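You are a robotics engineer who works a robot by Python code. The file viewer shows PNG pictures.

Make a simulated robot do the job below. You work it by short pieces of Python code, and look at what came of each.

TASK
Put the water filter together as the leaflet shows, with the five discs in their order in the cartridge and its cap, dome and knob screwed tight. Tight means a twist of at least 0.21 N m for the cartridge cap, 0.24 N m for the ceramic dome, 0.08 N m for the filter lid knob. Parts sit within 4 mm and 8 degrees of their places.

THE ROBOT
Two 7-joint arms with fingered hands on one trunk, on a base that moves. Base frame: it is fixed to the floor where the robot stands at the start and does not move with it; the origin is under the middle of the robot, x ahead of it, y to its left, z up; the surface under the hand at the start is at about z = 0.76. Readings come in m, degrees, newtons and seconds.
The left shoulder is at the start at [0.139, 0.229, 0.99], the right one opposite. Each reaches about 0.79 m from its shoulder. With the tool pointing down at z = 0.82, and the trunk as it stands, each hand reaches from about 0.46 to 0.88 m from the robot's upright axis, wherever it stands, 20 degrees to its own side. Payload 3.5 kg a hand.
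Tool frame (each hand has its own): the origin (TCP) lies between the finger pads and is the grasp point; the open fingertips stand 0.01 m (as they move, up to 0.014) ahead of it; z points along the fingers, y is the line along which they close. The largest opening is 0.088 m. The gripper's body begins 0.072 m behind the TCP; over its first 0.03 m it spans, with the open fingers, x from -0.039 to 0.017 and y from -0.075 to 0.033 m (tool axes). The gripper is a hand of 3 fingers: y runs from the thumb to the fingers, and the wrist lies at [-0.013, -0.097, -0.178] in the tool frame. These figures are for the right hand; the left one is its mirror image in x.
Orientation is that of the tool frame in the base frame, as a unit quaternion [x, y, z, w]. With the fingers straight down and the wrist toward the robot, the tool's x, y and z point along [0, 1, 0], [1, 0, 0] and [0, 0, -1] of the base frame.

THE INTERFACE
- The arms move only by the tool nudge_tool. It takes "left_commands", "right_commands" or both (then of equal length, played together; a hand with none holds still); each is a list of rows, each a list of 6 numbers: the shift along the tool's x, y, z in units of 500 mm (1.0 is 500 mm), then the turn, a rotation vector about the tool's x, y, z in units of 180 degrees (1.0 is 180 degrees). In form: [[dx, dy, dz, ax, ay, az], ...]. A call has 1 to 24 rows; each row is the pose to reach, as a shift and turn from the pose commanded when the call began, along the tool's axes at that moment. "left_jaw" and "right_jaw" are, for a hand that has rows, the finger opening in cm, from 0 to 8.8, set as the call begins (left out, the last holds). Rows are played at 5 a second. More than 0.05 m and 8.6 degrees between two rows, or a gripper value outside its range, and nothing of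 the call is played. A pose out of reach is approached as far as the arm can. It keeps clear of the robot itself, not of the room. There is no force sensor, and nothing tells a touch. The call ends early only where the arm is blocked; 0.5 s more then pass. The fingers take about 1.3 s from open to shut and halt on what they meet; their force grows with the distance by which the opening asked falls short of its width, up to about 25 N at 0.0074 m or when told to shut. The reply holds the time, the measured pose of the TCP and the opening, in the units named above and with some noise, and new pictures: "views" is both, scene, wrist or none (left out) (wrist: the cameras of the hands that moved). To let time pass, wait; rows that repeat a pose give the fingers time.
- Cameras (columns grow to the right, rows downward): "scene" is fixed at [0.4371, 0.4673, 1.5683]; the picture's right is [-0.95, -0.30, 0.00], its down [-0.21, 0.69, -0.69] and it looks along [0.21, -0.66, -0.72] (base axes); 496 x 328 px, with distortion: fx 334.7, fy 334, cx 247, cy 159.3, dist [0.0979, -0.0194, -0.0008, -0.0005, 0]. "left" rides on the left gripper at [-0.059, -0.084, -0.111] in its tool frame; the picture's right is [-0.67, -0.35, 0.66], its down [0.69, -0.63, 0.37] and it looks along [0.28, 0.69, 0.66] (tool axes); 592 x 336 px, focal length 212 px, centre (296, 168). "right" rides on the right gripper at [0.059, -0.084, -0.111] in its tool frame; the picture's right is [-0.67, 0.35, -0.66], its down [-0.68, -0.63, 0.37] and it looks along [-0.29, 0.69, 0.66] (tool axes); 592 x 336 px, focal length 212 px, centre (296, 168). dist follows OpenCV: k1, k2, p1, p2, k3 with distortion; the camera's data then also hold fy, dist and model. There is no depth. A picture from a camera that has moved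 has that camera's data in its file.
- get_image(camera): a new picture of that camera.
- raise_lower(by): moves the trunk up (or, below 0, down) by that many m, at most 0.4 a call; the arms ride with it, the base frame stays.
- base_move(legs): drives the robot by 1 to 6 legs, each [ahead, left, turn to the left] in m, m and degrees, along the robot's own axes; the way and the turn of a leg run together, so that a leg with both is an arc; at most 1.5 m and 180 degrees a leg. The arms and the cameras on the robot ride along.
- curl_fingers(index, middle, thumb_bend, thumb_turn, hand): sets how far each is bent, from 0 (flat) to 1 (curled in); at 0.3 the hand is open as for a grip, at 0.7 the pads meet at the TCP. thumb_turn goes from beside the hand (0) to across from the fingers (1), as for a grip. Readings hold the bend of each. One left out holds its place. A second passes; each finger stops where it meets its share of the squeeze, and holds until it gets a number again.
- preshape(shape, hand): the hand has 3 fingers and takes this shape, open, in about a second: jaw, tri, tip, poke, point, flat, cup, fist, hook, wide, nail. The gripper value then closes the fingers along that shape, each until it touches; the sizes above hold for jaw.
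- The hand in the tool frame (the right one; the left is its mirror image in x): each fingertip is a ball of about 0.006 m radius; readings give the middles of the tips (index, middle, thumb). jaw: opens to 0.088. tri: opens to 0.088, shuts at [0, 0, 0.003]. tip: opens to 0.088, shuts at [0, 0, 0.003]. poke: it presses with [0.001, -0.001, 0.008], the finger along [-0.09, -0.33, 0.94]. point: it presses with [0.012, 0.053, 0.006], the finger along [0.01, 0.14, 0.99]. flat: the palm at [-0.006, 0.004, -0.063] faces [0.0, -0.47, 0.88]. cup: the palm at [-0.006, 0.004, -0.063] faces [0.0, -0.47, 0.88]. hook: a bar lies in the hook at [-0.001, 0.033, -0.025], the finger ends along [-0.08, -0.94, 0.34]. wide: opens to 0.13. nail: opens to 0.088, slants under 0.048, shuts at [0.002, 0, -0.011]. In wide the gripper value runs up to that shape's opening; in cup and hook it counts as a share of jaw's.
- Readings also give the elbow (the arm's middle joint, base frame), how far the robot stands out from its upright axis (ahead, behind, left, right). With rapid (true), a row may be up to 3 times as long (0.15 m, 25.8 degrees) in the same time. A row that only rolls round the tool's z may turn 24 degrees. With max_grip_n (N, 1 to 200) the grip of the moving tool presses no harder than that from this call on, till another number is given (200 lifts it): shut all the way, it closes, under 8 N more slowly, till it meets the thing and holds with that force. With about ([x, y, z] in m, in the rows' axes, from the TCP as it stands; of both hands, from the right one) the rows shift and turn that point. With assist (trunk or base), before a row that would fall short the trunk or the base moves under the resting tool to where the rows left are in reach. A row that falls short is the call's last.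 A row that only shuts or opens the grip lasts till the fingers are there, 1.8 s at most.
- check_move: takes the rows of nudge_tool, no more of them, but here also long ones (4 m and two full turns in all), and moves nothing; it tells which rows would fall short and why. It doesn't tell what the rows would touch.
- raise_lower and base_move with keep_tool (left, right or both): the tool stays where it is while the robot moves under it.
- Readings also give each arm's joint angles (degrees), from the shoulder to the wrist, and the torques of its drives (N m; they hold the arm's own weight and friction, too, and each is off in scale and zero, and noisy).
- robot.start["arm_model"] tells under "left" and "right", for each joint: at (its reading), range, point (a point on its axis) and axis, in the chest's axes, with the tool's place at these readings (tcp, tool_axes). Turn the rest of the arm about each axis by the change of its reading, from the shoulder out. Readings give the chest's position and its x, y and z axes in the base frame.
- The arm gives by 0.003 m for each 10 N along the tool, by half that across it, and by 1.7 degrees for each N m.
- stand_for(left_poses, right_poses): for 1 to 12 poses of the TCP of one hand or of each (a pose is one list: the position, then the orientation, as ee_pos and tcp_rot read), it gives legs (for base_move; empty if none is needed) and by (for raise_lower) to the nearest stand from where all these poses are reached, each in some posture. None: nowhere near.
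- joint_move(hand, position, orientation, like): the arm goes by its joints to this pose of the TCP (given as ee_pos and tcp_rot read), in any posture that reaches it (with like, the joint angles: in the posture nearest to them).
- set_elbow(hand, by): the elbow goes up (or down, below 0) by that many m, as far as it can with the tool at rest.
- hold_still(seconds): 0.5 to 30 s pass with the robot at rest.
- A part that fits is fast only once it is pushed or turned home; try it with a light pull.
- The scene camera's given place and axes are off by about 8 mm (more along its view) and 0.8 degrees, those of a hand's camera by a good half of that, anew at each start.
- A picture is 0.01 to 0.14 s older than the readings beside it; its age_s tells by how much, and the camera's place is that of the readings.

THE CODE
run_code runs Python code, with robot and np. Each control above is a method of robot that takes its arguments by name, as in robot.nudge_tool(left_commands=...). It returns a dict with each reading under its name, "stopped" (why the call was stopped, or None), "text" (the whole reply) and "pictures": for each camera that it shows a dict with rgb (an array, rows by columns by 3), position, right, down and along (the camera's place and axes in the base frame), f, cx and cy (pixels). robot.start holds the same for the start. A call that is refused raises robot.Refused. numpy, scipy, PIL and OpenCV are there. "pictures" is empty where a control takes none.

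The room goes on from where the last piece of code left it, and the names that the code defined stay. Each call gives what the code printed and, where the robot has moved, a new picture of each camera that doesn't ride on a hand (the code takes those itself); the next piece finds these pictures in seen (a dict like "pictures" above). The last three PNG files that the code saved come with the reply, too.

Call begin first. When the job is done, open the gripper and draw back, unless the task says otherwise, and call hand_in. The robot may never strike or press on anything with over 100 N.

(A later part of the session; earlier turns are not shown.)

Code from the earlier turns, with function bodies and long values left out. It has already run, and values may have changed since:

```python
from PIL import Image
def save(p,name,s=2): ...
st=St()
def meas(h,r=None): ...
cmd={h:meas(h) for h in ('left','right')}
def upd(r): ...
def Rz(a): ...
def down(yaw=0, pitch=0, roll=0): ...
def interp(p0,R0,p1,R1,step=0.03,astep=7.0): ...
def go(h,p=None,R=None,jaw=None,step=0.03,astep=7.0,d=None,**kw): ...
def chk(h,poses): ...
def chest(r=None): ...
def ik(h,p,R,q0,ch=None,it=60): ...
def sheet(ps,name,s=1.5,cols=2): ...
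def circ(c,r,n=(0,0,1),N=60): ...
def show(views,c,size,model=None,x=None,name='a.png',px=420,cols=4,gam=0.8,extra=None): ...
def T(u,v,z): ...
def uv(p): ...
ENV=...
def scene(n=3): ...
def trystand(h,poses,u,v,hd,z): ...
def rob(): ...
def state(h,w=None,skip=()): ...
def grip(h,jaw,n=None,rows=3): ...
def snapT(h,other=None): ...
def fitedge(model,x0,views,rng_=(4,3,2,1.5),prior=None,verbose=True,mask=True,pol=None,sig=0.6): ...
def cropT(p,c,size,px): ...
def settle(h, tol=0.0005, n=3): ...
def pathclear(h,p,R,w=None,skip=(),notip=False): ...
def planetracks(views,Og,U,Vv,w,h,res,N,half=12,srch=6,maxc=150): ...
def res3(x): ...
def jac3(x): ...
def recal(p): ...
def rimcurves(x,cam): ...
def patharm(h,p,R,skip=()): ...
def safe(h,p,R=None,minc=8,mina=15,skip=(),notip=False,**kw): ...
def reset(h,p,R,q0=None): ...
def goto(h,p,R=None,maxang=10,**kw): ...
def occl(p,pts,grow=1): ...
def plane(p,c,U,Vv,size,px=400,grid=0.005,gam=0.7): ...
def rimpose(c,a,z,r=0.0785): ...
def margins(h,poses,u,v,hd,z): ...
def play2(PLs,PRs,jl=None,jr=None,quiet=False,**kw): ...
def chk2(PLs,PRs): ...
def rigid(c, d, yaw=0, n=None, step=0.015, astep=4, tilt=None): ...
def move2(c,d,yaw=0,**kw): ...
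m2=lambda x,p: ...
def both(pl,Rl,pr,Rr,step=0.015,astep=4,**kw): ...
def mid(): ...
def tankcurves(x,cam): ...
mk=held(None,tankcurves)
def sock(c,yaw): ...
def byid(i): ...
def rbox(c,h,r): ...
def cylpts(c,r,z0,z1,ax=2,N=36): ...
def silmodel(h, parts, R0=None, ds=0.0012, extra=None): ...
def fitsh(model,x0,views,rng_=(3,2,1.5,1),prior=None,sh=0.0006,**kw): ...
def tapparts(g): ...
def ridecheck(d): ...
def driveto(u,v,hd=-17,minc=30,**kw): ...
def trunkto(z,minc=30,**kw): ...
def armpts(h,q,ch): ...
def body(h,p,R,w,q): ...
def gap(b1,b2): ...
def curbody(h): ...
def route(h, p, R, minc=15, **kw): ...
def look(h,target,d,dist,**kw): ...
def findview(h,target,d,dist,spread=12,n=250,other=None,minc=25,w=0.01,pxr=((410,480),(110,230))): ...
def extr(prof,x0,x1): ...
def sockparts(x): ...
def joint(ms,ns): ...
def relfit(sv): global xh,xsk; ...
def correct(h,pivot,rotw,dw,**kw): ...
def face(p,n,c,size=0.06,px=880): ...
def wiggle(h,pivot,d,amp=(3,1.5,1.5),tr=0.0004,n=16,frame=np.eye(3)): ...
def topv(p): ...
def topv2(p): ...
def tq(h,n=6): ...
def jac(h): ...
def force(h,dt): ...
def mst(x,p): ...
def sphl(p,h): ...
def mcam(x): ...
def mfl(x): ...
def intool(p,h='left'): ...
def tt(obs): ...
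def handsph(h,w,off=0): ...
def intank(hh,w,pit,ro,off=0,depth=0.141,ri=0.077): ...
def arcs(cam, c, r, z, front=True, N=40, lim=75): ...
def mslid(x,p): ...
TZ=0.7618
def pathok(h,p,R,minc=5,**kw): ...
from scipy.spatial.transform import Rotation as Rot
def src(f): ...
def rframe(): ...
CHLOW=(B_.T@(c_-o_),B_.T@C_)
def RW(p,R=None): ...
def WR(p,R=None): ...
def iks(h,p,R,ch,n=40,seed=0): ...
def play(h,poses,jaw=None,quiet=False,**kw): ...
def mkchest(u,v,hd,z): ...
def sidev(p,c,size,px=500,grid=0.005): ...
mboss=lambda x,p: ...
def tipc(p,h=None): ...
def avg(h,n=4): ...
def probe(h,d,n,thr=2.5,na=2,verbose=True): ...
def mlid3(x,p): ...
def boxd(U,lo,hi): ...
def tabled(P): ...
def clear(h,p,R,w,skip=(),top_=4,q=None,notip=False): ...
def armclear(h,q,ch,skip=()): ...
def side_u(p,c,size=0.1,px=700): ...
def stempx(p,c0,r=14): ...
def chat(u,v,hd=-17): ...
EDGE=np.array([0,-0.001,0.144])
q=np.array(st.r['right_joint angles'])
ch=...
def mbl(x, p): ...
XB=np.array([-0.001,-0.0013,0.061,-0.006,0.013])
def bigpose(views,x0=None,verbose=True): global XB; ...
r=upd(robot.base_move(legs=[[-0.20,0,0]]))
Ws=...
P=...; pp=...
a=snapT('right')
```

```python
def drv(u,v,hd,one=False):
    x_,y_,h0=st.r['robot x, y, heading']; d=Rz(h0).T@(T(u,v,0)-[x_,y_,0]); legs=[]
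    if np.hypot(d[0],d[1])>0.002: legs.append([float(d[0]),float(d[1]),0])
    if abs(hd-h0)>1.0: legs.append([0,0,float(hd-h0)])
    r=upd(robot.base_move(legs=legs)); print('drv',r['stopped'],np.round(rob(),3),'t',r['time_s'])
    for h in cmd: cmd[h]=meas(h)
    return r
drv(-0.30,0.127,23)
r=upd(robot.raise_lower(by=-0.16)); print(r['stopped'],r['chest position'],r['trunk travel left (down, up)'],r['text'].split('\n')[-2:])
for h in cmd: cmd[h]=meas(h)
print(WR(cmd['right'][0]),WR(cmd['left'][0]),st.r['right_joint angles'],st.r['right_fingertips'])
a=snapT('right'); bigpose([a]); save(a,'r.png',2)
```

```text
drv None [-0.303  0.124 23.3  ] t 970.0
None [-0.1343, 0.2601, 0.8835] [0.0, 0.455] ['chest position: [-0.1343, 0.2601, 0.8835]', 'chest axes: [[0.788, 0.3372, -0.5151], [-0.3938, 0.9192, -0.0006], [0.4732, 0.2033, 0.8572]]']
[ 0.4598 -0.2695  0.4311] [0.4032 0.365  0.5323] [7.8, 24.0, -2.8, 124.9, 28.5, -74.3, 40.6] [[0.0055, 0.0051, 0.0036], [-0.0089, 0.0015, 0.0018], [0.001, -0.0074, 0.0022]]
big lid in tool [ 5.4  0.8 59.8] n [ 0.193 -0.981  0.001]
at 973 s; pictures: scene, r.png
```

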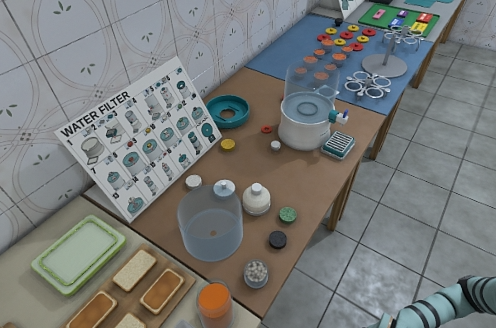

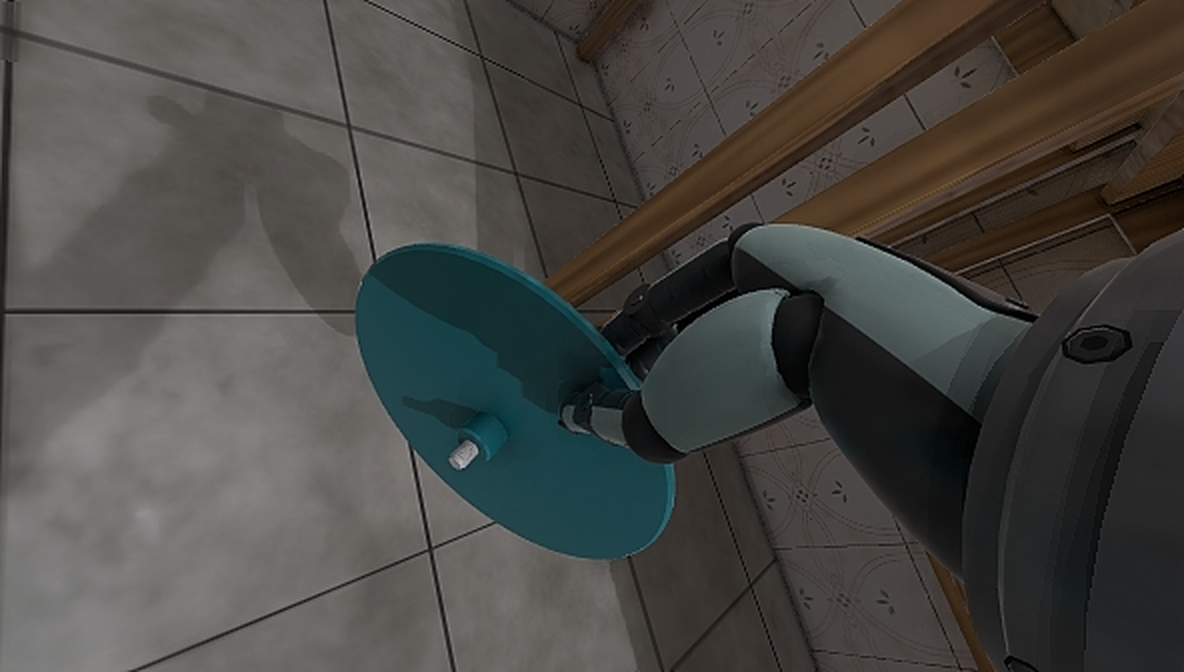

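```python
u0,v0,_=rob(); SH=T(0.02-u0,0.127-v0,0)
RP=down(-6,7,0); pP=T(0.628,0.054,0.04)-RP@EDGE-SH
q,e=ik('right',pP,RP,[33,8,44,35,9,7,-6]); print(q.round(),e)
W=[(pP+[0,0,0.12]-T(0.03,0,0),RP),(pP,RP)]; print(chk('right',W)[:200])
for w_ in W: go('right',*w_)
print('elbow',uv(st.r['right_elbow']+SH),armclear('right',st.r['right_joint angles'],chat(0.02,0.127,23)))
v_=findview('left',T(0.585,0.054,0.05)-SH,T(0.365,-0.40,-0.35),0.55,minc=30)
if v_ is not None:
    print(clear('left',v_[0]+SH,v_[1],0.01),WR(v_[0]),chk('left',[v_])[:200])
```

```text
[19. 11. 24. 52. 15. -2.  4.] 4.450285460132845e-05
every row is in reach
right fingertips at the last pose, as now bent (base frame): [[0.296, -0.033, 0.179], [0.292, -0.046, 0.18], [0.283, -0.036, 0.178]]
right p [ 0.2616 -0.0293  0.3027] err mm [-0.   0.8 -0.3] deg 0.5 w 0.0007 q [-2.4, 12.7, 12.5, 97.3, 1.0, -31.6, 44.7] t 974.7
right p [ 0.29   -0.0394  0.1803] err mm [-0.3 -0.6 -2.7] deg 0.4 w 0.0007 q [18.8, 11.0, 22.0, 52.8, -16.6, -2.4, 37.7] t 976.9
elbow [ 0.316  -0.0153  0.5673] (42, 'table')
view [0.0043 0.3823 0.2062] [ 45.  17. -61.  47. 104. -14.  -4.] clear 188 gap 322
[(76, 'table', 'finger'), (188, 'floor', 'tip'), (421, 'orange', 'cam'), (431, 'boxes', 'wrist')] [ 0.4013 -0.0016  0.2062] every row is in reach
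left fingertips at the last pose, as now bent (base frame): [[0.128, 0.361, 0.2], [0.123, 0.37, 0.191], [0.105, 0.36, 0.205]]
at 977 s; pictures: scene
```

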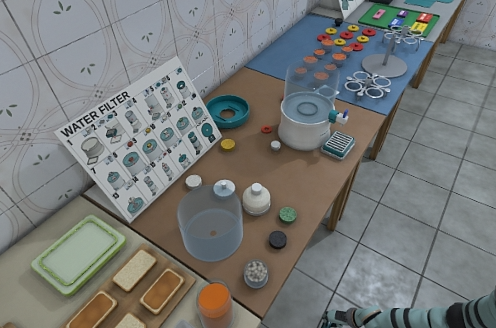

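```python
go('left',*v_)
drv(-0.10,0.127,23.3)
a=snapT('right'); b=snapT('left'); bigpose([a,b]); sheet([a,b],'a.png',2,1)
def bigworld():
    P,R=meas('right'); n=R@Rot.from_rotvec([XB[3]*10,0,XB[4]*10]).apply([0,-1,0]); c=P+R@XB[:3]; C=circ(c,0.083,n,N=360); return c,n,C[np.argmin(C[:,2])]
c,n,lo=bigworld(); print('disc low',uv(lo),'normal',uv(n))
```

```text
left p [0.1156 0.3635 0.2026] err mm [-0.3 -0.8 -3.6] deg 0.3 w 0.0099 q [42.5, 15.5, -54.3, 47.3, 98.1, -16.9, -2.7] t 980.8
drv None [-0.095  0.129 23.2  ] t 982.7
big lid in tool [ 6.5 -0.4 59.4] n [ 0.169 -0.985 -0.024]
disc low [0.5062 0.0587 0.0383] normal [-0.9959 -0.0142 -0.0893]
at 984 s; pictures: scene, a.png
```

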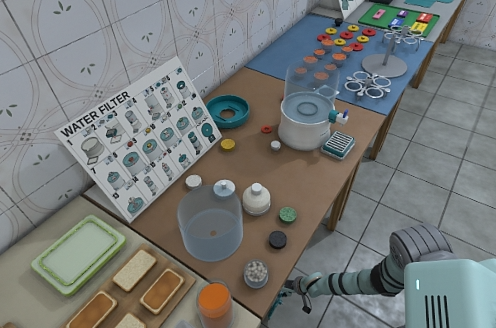

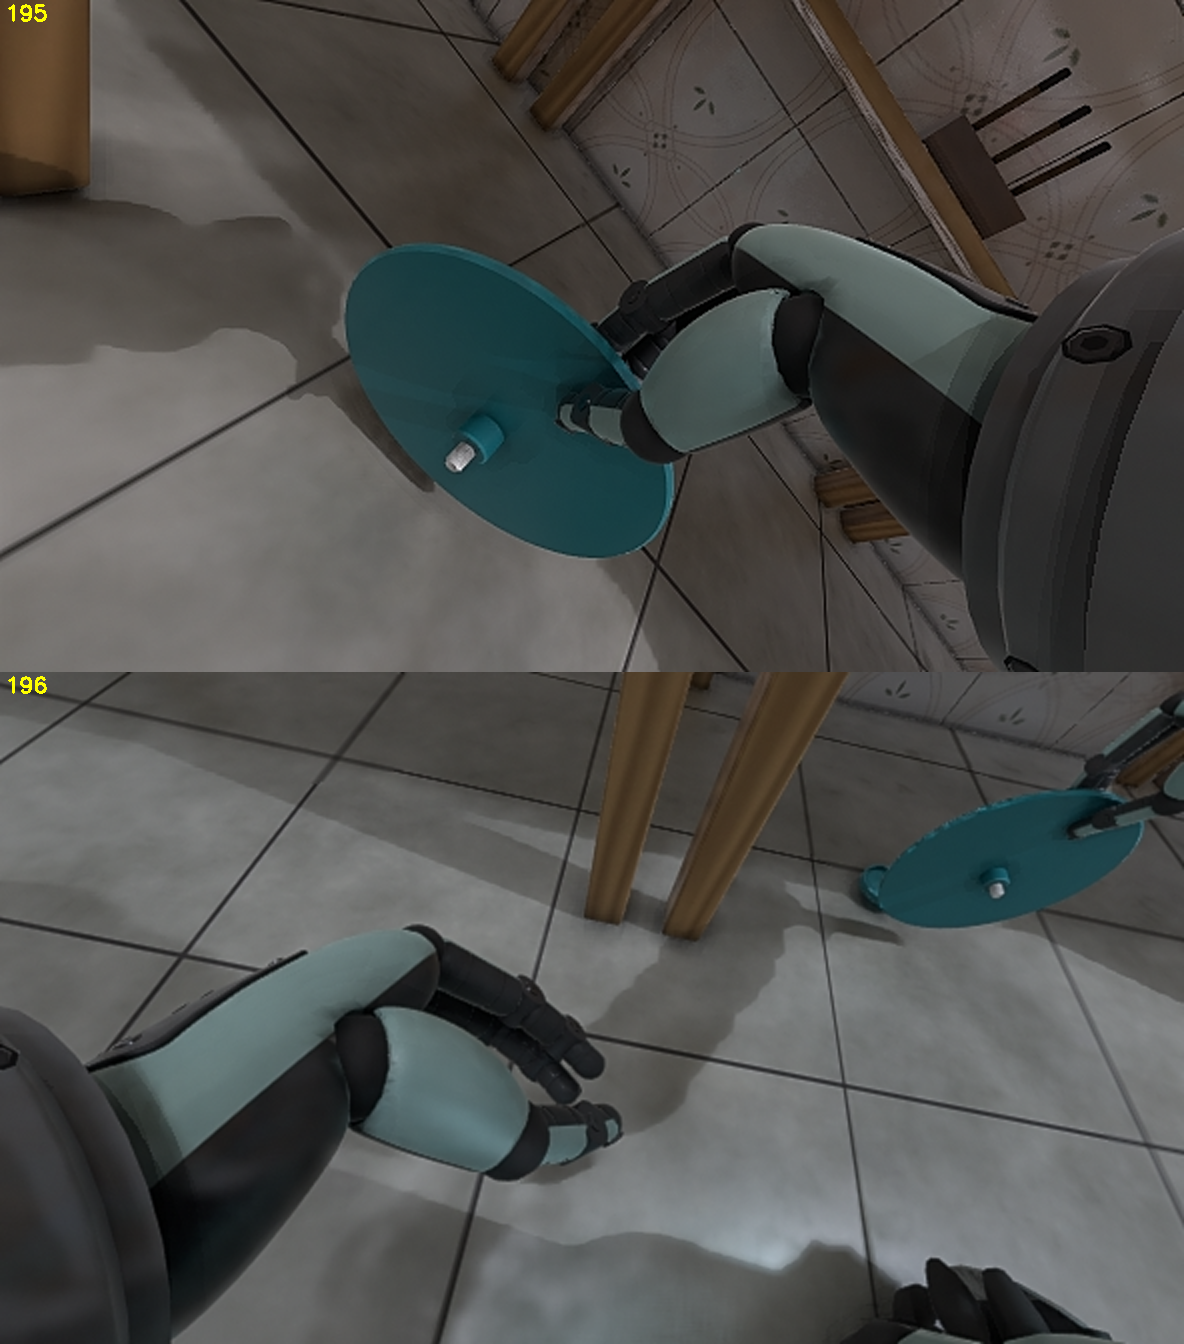

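```python
drv(0.022,0.127,23.2)
a=snapT('right'); b=snapT('left'); bigpose([a,b])
c,n,lo=bigworld(); print('disc low',uv(lo),'normal',uv(n)); state('right')
def msl(x,p): return [circ([x[0],x[1],x[2]],0.0322),circ([x[0],x[1],x[2]],0.030)]
XS=T(0.585,0.054,0.019)
show([a,b],XS,0.14,msl,XS,px=800,gam=0.6,extra=mbl(XB,a))
```

```text
drv None [ 0.021  0.128 23.   ] t 985.4
big lid in tool [ 7.3 -2.2 59.7] n [ 0.086 -0.996 -0.01 ]
disc low [0.6227 0.0573 0.0384] normal [-0.9897 -0.097  -0.1052]
clear [(151, 'table', 'cam'), (172, 'floor', 'tip'), (366, 'leaflet', 'wrist'), (383, 'dome', 'wrist')] arm (42, 'table') elbow [ 0.3168 -0.0177  0.5676] chest z 0.8827
at 986 s; pictures: scene, a.png
```

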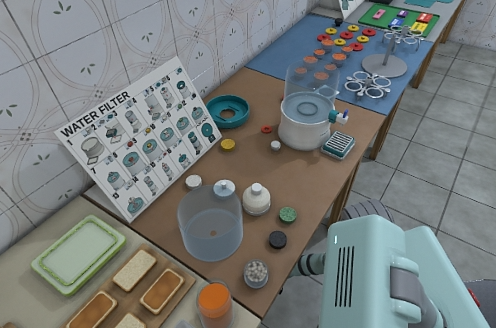

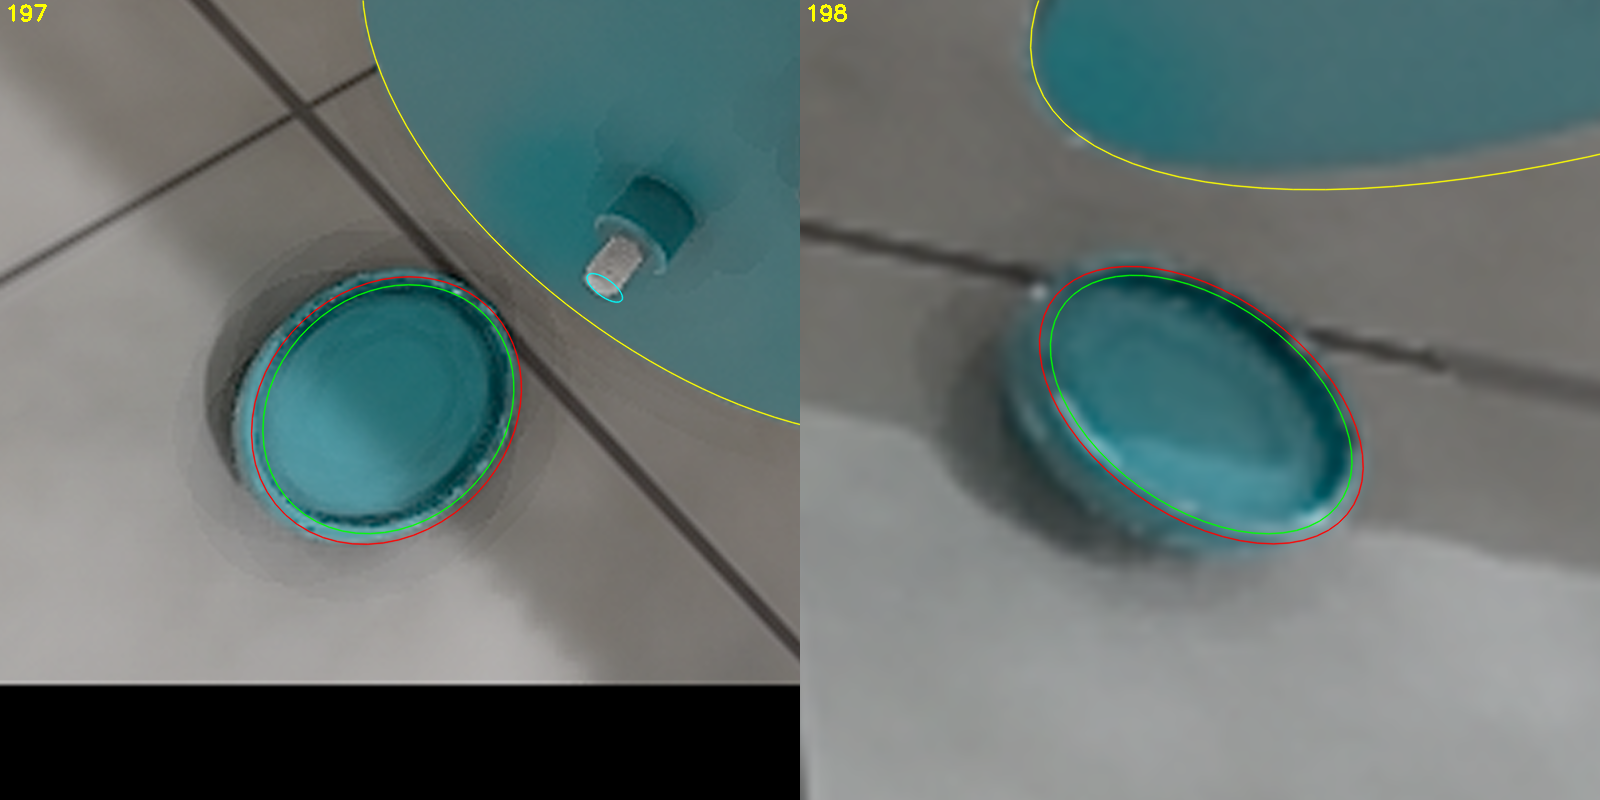

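```python
p1=cmd['right'][0]+T(0.003,0,-0.0325); print(chk('right',[(p1,cmd['right'][1])])[:200])
go('right',d=T(0.003,0,-0.018),step=0.01); state('right')
if armclear('right',st.r['right_joint angles'],chest())[0]>18:
    go('right',p1,step=0.008); state('right'); print(uv(bigworld()[2]))
    go('right',d=T(-0.05,0,0),step=0.008); state('right'); print(uv(bigworld()[2]))
a=snapT('right'); b=snapT('left'); bigpose([a]); c,n,lo=bigworld()
show([a,b],lo+n*0.03+[0,0,0.01],0.14,px=800,gam=0.6,extra=mbl(XB,a))
```

```text
every row is in reach
right fingertips at the last pose, as now bent (base frame): [[0.605, -0.123, 0.146], [0.603, -0.142, 0.146], [0.593, -0.131, 0.145]]
right p [ 0.6011 -0.1335  0.1633] err mm [0.  0.4 0.7] deg 0.1 w 0.0 q [23.9, 10.9, 27.2, 42.4, -20.5, 4.8, 33.3] t 987.3
clear [(150, 'table', 'cam'), (154, 'floor', 'tip'), (381, 'leaflet', 'wrist'), (399, 'dome', 'wrist')] arm (33, 'table') elbow [ 0.3373 -0.0008  0.5627] chest z 0.8827
right p [ 0.6011 -0.1322  0.1477] err mm [ 0.   1.7 -0.4] deg 0.2 w 0.0 q [29.2, 11.7, 33.0, 31.2, -23.2, 12.1, 26.8] t 988.9
clear [(139, 'floor', 'tip'), (149, 'table', 'cam'), (395, 'leaflet', 'wrist'), (408, 'wall', 'finger')] arm (22, 'table') elbow [0.3581 0.0181 0.5655] chest z 0.8827
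[0.6255 0.0583 0.0056]
right p [ 0.554  -0.1181  0.1485] err mm [0.7 1.2 0.4] deg 0.2 w 0.0005 q [21.3, 4.7, 32.5, 43.5, -23.1, 9.7, 26.2] t 990.9
clear [(140, 'floor', 'tip'), (149, 'table', 'cam'), (403, 'leaflet', 'wrist'), (422, 'dome', 'wrist')] arm (48, 'table') elbow [0.3037 0.0088 0.5626] chest z 0.8827
[0.5764 0.058  0.0064]
big lid in tool [12.5 -3.2 58.8] n [ 0.127 -0.991 -0.031]
at 992 s; pictures: scene, a.png
```

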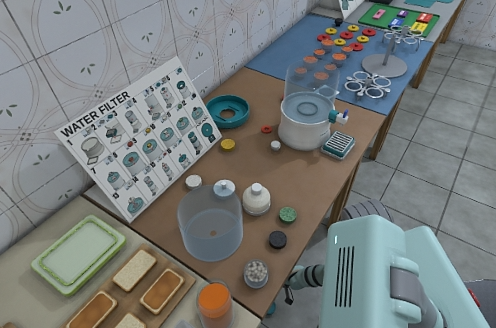

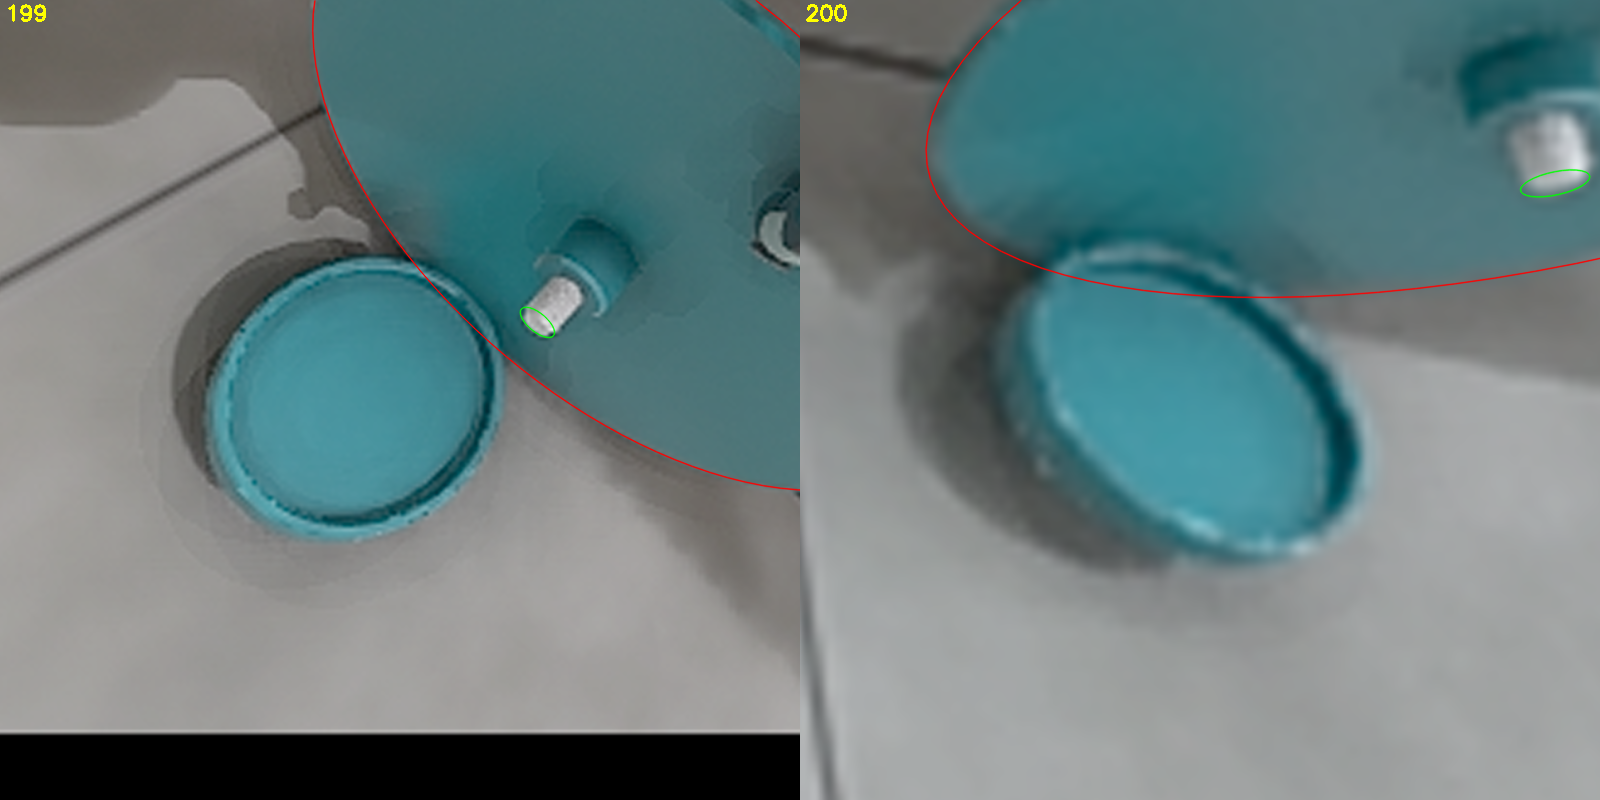

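```python
def findsl(p,guess,r_=(8,5,3,2,1.5)):
    return fitedge(lambda x,p:[circ([x[0],x[1],0.019],0.0322)],np.array(guess)[:2],[p] if isinstance(p,dict) else p,rng_=r_,prior=[0.03,0.03],pol=[-1,0.5,0.5],verbose=False)
print(uv(n))
go('right',d=T(-0.05,0,0),step=0.008)
for k in range(2):
    u0,v0,h0=rob(); drv(u0-0.088,v0,h0)
    a=snapT('right'); bigpose([a]); c,n,lo=bigworld(); xs=findsl(a,lo+n*0.033); print('disc',uv(lo),uv(n),'lid',uv(np.r_[xs,0]))
    dv=uv(np.r_[xs,0])[1]-uv(lo)[1]
    if abs(dv)>0.02: break
b=snapT('left')
show([a,b],lo+n*0.03+[0,0,0.01],0.14,px=800,gam=0.6,extra=mbl(XB,a)+[circ(np.r_[xs,0.019],0.0322)])
```

```text
[-0.9947 -0.0566 -0.0864]
right p [ 0.5063 -0.1039  0.1483] err mm [0.9 0.7 0.2] deg 0.2 w 0.0006 q [15.8, -1.5, 33.4, 49.8, -24.1, 11.3, 23.2] t 994.4
drv None [-0.063  0.127 22.7  ] t 995.9
big lid in tool [10.  -1.9 59.7] n [ 0.086 -0.996 -0.038]
disc [0.4364 0.0612 0.006 ] [-0.9921 -0.0998 -0.0763] lid [0.4023 0.065  0.    ]
drv None [-0.153  0.129 23.   ] t 997.9
big lid in tool [11.5 -2.9 60.3] n [ 0.081 -0.996 -0.034]
disc [0.3469 0.0608 0.0047] [-0.9914 -0.1043 -0.0796] lid [0.3123 0.0637 0.    ]
at 999 s; pictures: scene, a.png
```

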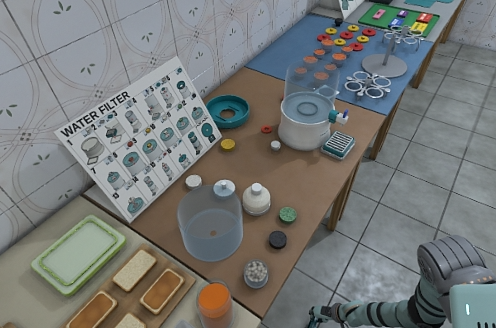

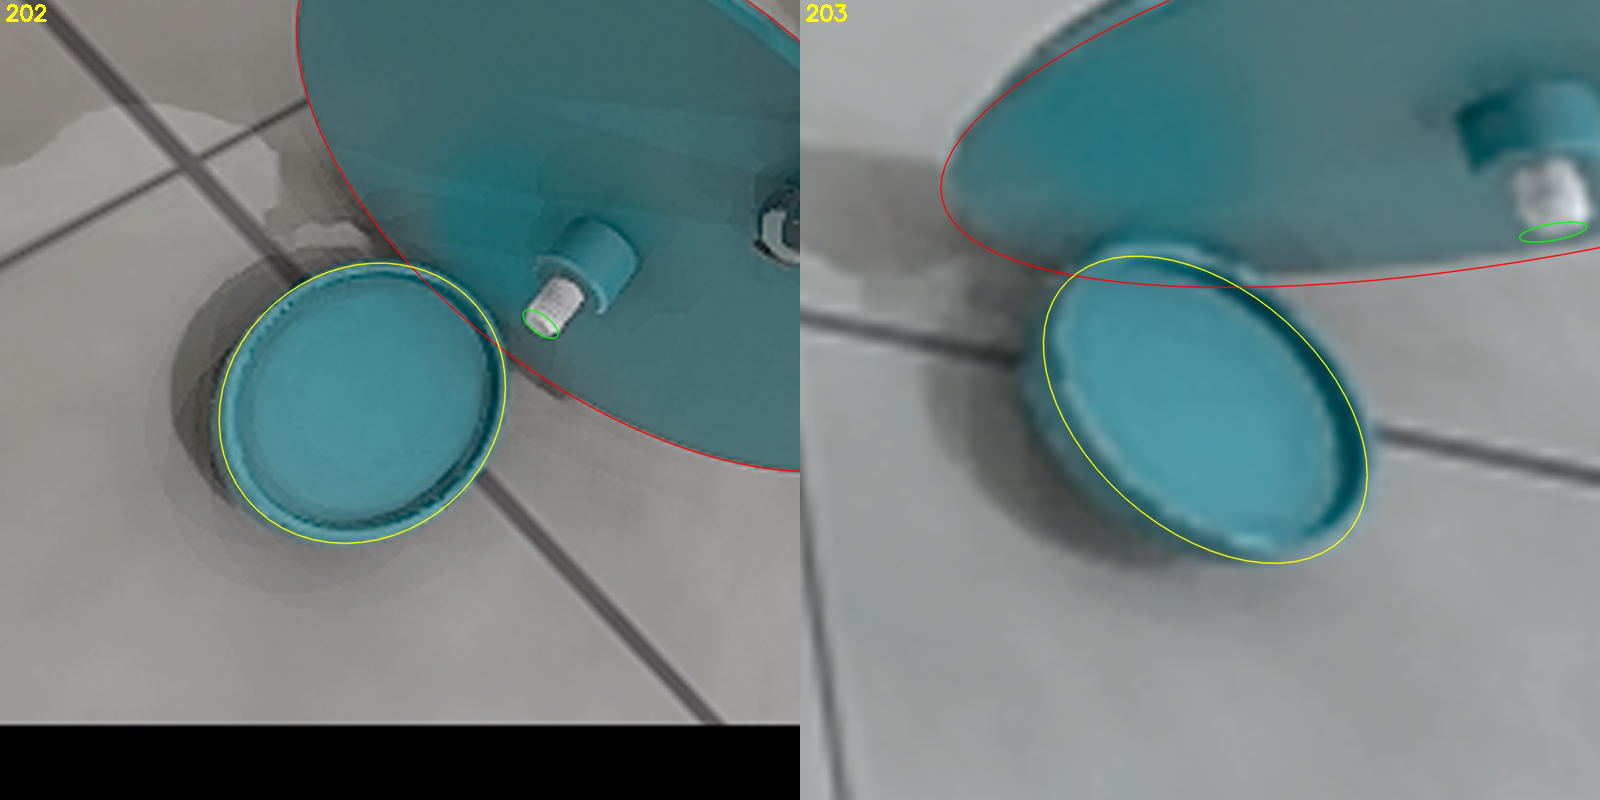

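```python
SLID=np.r_[xs,0.019]
go('right',d=T(0.012,0,0.0),step=0.008); go('right',d=[0,0,0.08],step=0.02)
W=[RW([0.30,-0.45,0.35],down(-20,0,0)),RW([0.15,-0.47,0.38],down(-30,0,0))]; print(chk('right',W)[:100])
for w_ in W: go('right',*w_)
UT=np.array([0.677,0.0375]); 
def tankposes(psi,tilts=(0,-30,-55),dep=0.022):
    out=[]; D=np.array([np.cos(np.radians(psi)),np.sin(np.radians(psi)),0]); p0=np.r_[UT,0.879-dep]-0.0788*D
    for t in tilts:
        R=down(psi,t,0); far=R@np.array([0,0.1588,0.117-dep]); out.append((np.r_[p0[:2],TZ-far[2]],R))
    return out
for psi in (-107,-85):
  for st_ in [(0.03,0.12,-17,0.98),(0.03,0.05,-17,1.0),(0.11,0.36,-17,1.10),(0.11,0.36,-17,1.18)]:
    trystand('left',tankposes(psi),*st_)
```

```text
right p [ 0.3505 -0.0568  0.1482] err mm [ 1.4 -0.4  0.4] deg 0.2 w 0.0006 q [17.2, 0.0, 33.3, 48.2, -23.7, 10.9, 23.7] t 999.7
right p [ 0.3496 -0.0556  0.2289] err mm [0.5 0.8 1.1] deg 0.0 w 0.0004 q [0.9, 0.8, 17.9, 81.3, -12.3, -12.6, 35.4] t 1000.9
every row is in reach
right fingertips at the last pose, as now bent (base frame): [[0.218, -0.2, 0.
right p [ 0.344  -0.1291  0.3497] err mm [ 0.2  0.2 -0.3] deg 0.4 w 0.0005 q [-19.0, 31.2, 8.6, 108.2, 20.7, -30.7, 41.3] t 1002.3
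right p [ 0.2146 -0.2062  0.3806] err mm [1.1 0.1 0.6] deg 0.1 w 0.0005 q [-40.6, 22.6, 13.2, 110.9, 16.2, -12.8, 38.5] t 1003.9
(0.03, 0.12, -17, 0.98)  | ok  [  83   59  -35   81  140 -108  -16] (-1, 'boxes') | ok  [ 109   55  -57   76  146 -131    6] (86, 'orange') | ok  [ 123   47  -78   71  153 -148   19] (111, 'orange')
(0.03, 0.05, -17, 1.0)  | ok  [  78   63  -34   75  144 -111  -25] (40, 'orange') | ok  [ 101   61  -54   76  144 -131   -3] (88, 'orange') | ok  [ 114   55  -73   75  146 -147   12] (116, 'orange')
(0.11, 0.36, -17, 1.1)  | ok  [ 74  25 -48  79 106 -84  -8] (26, 'boxes') | ok  [  98   17  -63   64  121 -111   12] (133, 'boxes') | ok  [ 111   -1  -75   33  133 -133   15] (166, 'orange')
(0.11, 0.36, -17, 1.18)  | ok  [ 65  17 -51  61 103 -76 -26] (85, 'boxes') | ok  [  86    8  -63   48  109 -102   -4] (175, 'boxes') | NO(0.016) [  94  -12  -50   18   90 -123   -2] (197, 'orange')
(0.03, 0.12, -17, 0.98)  | ok  [ 75  66 -30 101 124 -92   7] (-3, 'boxes') | ok  [ 109   60  -58   86  144 -127   30] (86, 'boxes') | ok  [ 126   48  -83   70  164 -149   42] (122, 'orange')
(0.03, 0.05, -17, 1.0)  | ok  [ 67  72 -28  96 130 -91  -6] (58, 'orange') | ok  [ 100   66  -54   85  142 -126   21] (102, 'orange') | ok  [ 118   56  -79   74  157 -149   35] (128, 'orange')
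(0.11, 0.36, -17, 1.1)  | ok  [ 70  28 -51  97  85 -81  27] (10, 'boxes') | ok  [  96   19  -62   73  118 -112   40] (126, 'boxes') | ok  [ 110    0  -75   34  143 -138   41] (166, 'orange')
(0.11, 0.36, -17, 1.18)  | ok  [ 60  22 -55  82  79 -68  11] (66, 'boxes') | ok  [  83   11  -63   61  105 -103   27] (163, 'boxes') | NO(0.016) [ 100  -18  -43    2   90 -120   11] (210, 'orange')
at 1004 s; pictures: scene
```

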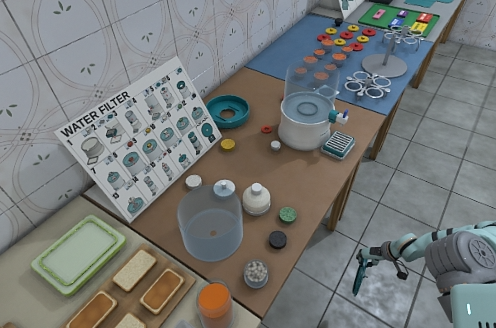

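```python
drv(-0.20,0.38,-17)
r=upd(robot.raise_lower(by=0.24)); print(r['stopped'],r['chest position'],r['text'].split('\n')[-2:])
for h in cmd: cmd[h]=meas(h)
print(WR(cmd['right'][0]),WR(cmd['left'][0]),st.r['left_joint angles'],st.r['right_joint angles'])
W=[RW([0.45,0.15,0.65],down(-60,0,0)),RW([0.48,0.0,0.98],down(-80,0,0))]
print(chk('left',W)[:200])
for w_ in W: safe('left',*w_)
r=upd(robot.preshape(shape='tri',hand='left'))
state('left'); a=snapT('right'); bigpose([a])
```

```text
drv None [ -0.204   0.381 -16.6  ] t 1007.5
None [-0.077, 0.4182, 1.1633] ['chest axes: [[0.9498, -0.2871, -0.1244], [0.2894, 0.9572, 0.0009], [0.1188, -0.0369, 0.9922]]', 'the left hand was carried 0.106 m aside']
[ 0.1511 -0.4737  0.6194] [ 0.5039 -0.0065  0.5907] [43.9, -0.4, -24.1, 16.6, 107.4, -31.4, -35.9] [-39.3, 22.6, 9.7, 101.7, 23.2, -29.3, 32.2]
every row is in reach
left fingertips at the last pose, as now bent (base frame): [[0.369, 0.277, 0.978], [0.383, 0.275, 0.978], [0.377, 0.299, 0.978]]
left p [0.3901 0.4378 0.6521] err mm [-0.4 -1.4  2.1] deg 0.3 w 0.0099 q [29.6, 38.0, -47.8, 80.9, 76.2, -45.0, -21.9] t 1013.5
left p [0.3756 0.2865 0.9799] err mm [-0.8 -0.4 -0.1] deg 0.5 w 0.0099 q [71.1, 39.2, -49.6, 98.6, 106.6, -82.0, 10.3] t 1016.8
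clear [(179, 'orange', 'tip'), (233, 'boxes', 'tip'), (238, 'table', 'tip'), (289, 'upper', 'tip')] arm (251, 'boxes') elbow [0.1314 0.7269 1.0906] chest z 1.1631
big lid in tool [10.8 -7.  54.2] n [ 0.048 -0.997 -0.055]
at 1018 s; pictures: scene
```

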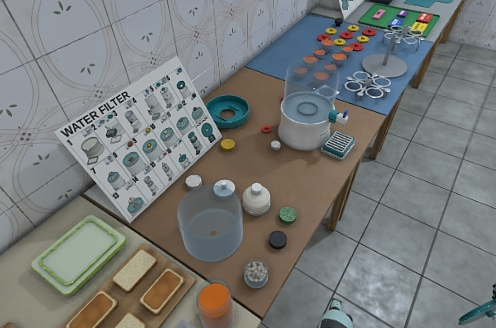

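```python
def blgeo(x):
    Q=Rot.from_rotvec([x[2]*10,0,x[3]*10]); return np.array([0,-0.0028,0.002])+Q.apply([x[0],0,x[1]]),Q.apply([0,-1,0])
def mbl(x,p):
    P,R=p['T']['right']; c,n=blgeo(x); c=P+R@c; n=R@n
    return [circ(c,0.083,n,N=90),circ(c+n*0.0232,0.0040,n,N=30)]
XB=np.array([0.010,0.058,0.002,0.008])
def bigpose(views,x0=None,verbose=True):
    global XB
    XB=fitedge(mbl,XB if x0 is None else x0,views,rng_=(5,4,3,2,1.5,1.5),prior=[0.02]*4,verbose=False); c,n=blgeo(XB)
    if verbose: print('big lid in tool',(c*1000).round(1),'n',n.round(3),'depth %.1f'%(83-1000*np.hypot(XB[0],XB[1])))
def bigworld():
    P,R=meas('right'); c,n=blgeo(XB); c=P+R@c; n=R@n; C=circ(c,0.083,n,N=360); return c,n,C[np.argmin(C[:,2])]
bigpose([a]); im0=show([a],cmd['right'][0]+[0,0,-0.06],0.17,mbl,XB,px=700,name=None)
grip('left',4.0,n=200)
print(ridecheck(T(0.31,0,0)))
drv(0.11,0.38,-16.6)
state('left');state('right')
b=snapT('left'); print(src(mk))
im1=show([b],np.r_[UT,0.83],0.25,px=700,name=None,extra=[circ(np.r_[UT,0.879],0.08),circ(np.r_[UT,TZ],0.08)])
Image.fromarray(np.hstack([im0,im1])).save('a.png')
```

```text
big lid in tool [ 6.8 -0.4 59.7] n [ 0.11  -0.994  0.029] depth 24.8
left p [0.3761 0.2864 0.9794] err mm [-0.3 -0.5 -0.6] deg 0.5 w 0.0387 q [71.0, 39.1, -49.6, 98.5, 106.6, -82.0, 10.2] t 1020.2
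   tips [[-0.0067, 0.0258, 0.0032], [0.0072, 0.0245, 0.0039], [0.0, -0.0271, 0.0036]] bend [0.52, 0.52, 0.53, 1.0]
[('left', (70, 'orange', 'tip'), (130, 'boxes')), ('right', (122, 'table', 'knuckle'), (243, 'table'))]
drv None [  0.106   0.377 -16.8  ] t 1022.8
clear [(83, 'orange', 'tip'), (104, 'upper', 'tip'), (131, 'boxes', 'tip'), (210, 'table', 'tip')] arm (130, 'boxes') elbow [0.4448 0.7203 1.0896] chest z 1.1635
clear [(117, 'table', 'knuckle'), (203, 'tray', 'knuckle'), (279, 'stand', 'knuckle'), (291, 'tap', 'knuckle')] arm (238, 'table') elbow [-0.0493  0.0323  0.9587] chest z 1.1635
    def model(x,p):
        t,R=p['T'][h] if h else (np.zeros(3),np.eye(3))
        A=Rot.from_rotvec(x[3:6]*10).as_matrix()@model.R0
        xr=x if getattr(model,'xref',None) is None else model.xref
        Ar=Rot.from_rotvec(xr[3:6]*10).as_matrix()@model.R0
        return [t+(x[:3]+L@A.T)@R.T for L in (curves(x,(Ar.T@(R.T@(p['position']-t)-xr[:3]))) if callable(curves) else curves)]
at 1023 s; pictures: scene, a.png
```

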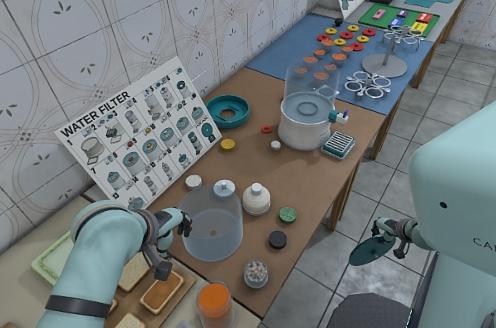

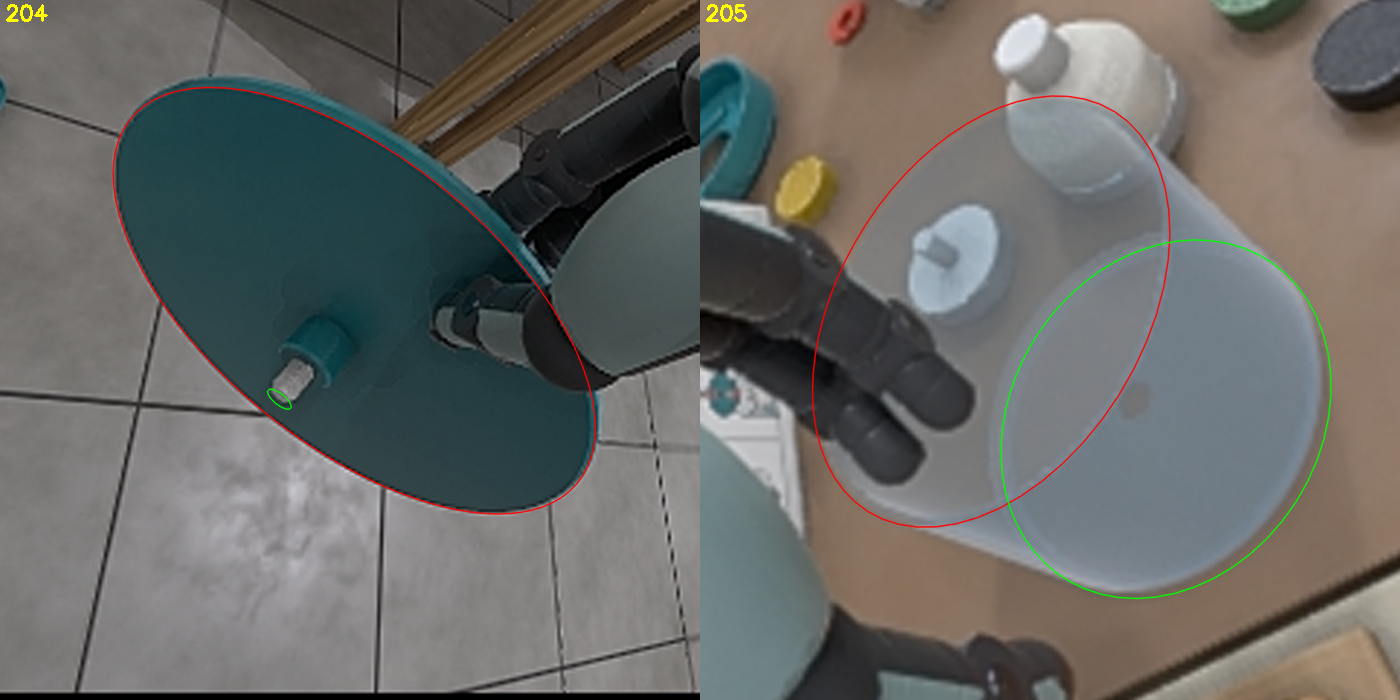

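```python
psi=-107; P0,R0=tankposes(psi)[0]
safe('left',np.r_[P0[:2],0.905],R0)
b2=snapT('left'); s=scene()
mut=lambda x,p:[circ([x[0],x[1],x[2]],0.080,N=90),arcs(p['position'],x[:2],0.080,x[2]-x[3],lim=70)]
xu=fitedge(mut,[0.677,0.0375,0.878,0.1165],[b,b2],rng_=(5,4,3,2,1.5),prior=[0.01,0.01,0.004,0.002])
show([b,b2],np.r_[UT,0.83],0.22,mut,xu,px=800)
```

```text
left p [0.6993 0.112  0.9041] err mm [-0.7 -0.9 -0.9] deg 0.3 w 0.0389 q [72.1, 19.4, -50.9, 67.6, 106.6, -80.1, -17.0] t 1025.3
fit [0.6768 0.0375 0.8775 0.1081] [(102, 0.3), (88, 0.29)]
at 1026 s; pictures: scene, a.png
```

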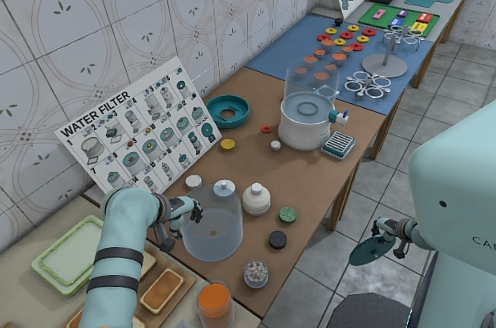

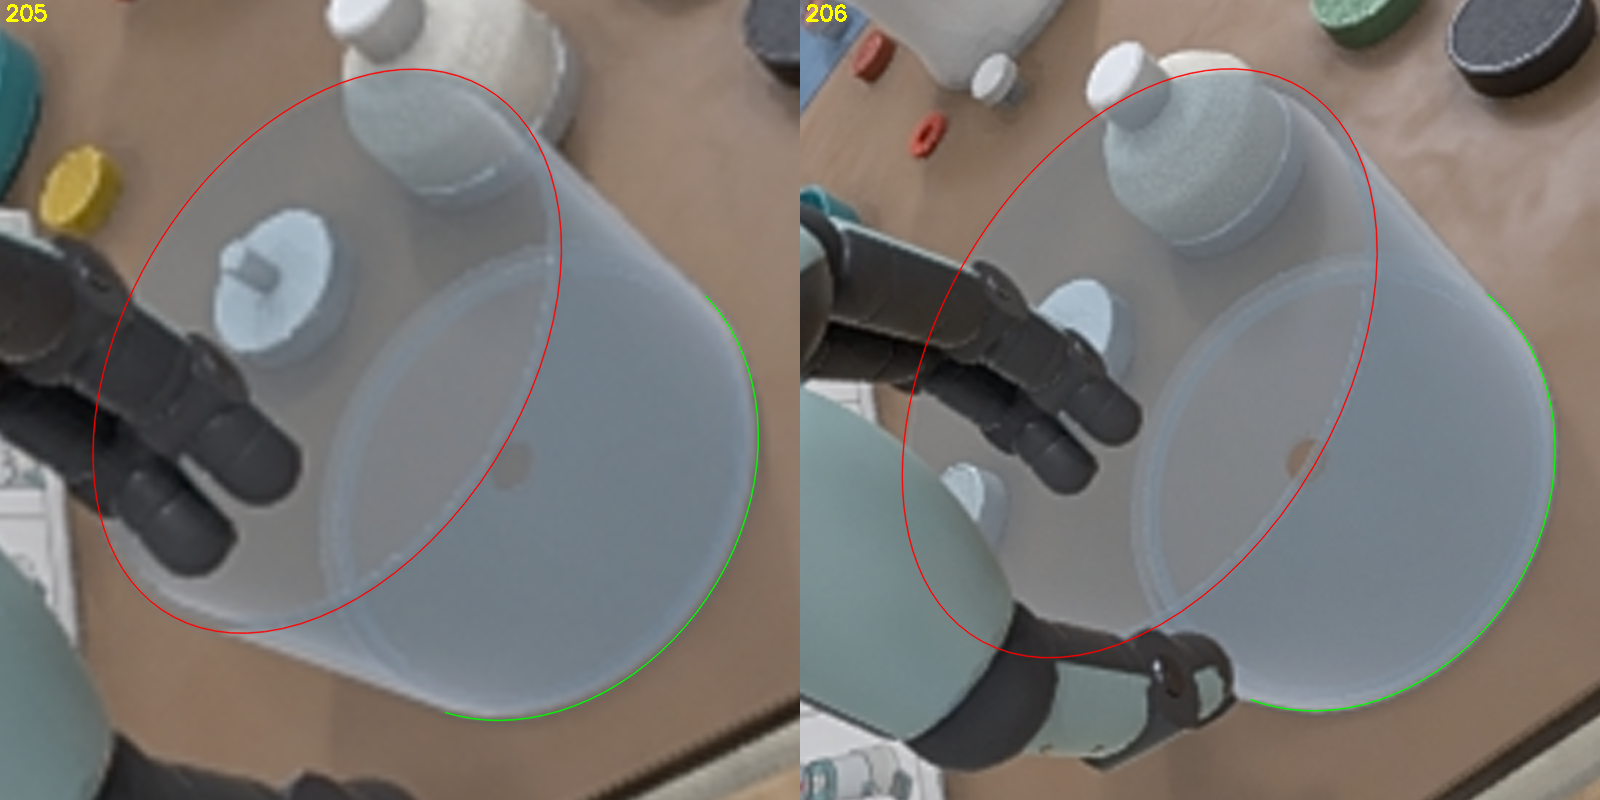

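```python
D=np.array([np.cos(np.radians(psi)),np.sin(np.radians(psi)),0]); dep=0.024
pg=np.r_[xu[:2],xu[2]-dep]-0.0786*D
go('left',pg,R0,step=0.015)
grip('left',0,rows=6)
b0=snapT('left')
def tiltpose(t):
    R=down(psi,t,0); far=R@np.array([0,0.154,pg[2]-TZ]); return (np.r_[pg[:2],TZ-far[2]+0.0005],R)
print(chk('left',[tiltpose(t) for t in (-20,-40,-50)])[:200])
play('left',[tiltpose(t) for t in np.arange(-3,-31,-3.)])
b1=snapT('left')
play('left',[tiltpose(t) for t in np.arange(-33,-49,-3.)])
b2=snapT('left'); state('left',skip=('upper',))
sheet([b0,b1,b2],'a.png',1.5,2)
```

```text
left p [0.6983 0.1128 0.8519] err mm [-1.4  0.1 -1.6] deg 0.3 w 0.0389 q [67.9, 16.4, -51.5, 62.8, 102.8, -76.0, -23.6] t 1027.1
left p [0.6983 0.1127 0.852 ] err mm [-1.4 -0.  -1.5] deg 0.3 w 0.0 q [67.9, 16.4, -51.4, 62.9, 102.8, -75.9, -23.6] t 1029.6
   tips [[-0.0088, 0.0036, 0.0041], [0.0084, 0.0032, 0.0032], [-0.0014, -0.0056, 0.0017]] bend [0.71, 0.71, 0.7, 1.0]
left hand would fall short: row 3 (row 3: the arm is stretched; short by 0.004 m and 5.0 degrees; the last pose is in reach with the trunk moved by -0.05 m; with assist the robot looks for a place fro
left p [0.7004 0.1118 0.9177] err mm [ 0.7 -0.9 -1. ] deg 0.2 w 0.0 q [89.3, 6.4, -62.8, 47.5, 109.9, -102.7, -2.0] t 1032.6
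left p [0.6994 0.1127 0.9355] err mm [-0.3 -0.  -2.6] deg 2.8 w 0.0 q [100.7, -10.1, -70.6, 16.2, 116.8, -112.1, -8.2] t 1034.9
clear [(103, 'orange', 'tip'), (161, 'table', 'tip'), (165, 'dome', 'knuckle'), (203, 'boxes', 'tip')] arm (196, 'orange') elbow [0.4242 0.4392 1.1545] chest z 1.1614
at 1035 s; pictures: scene, a.png
```

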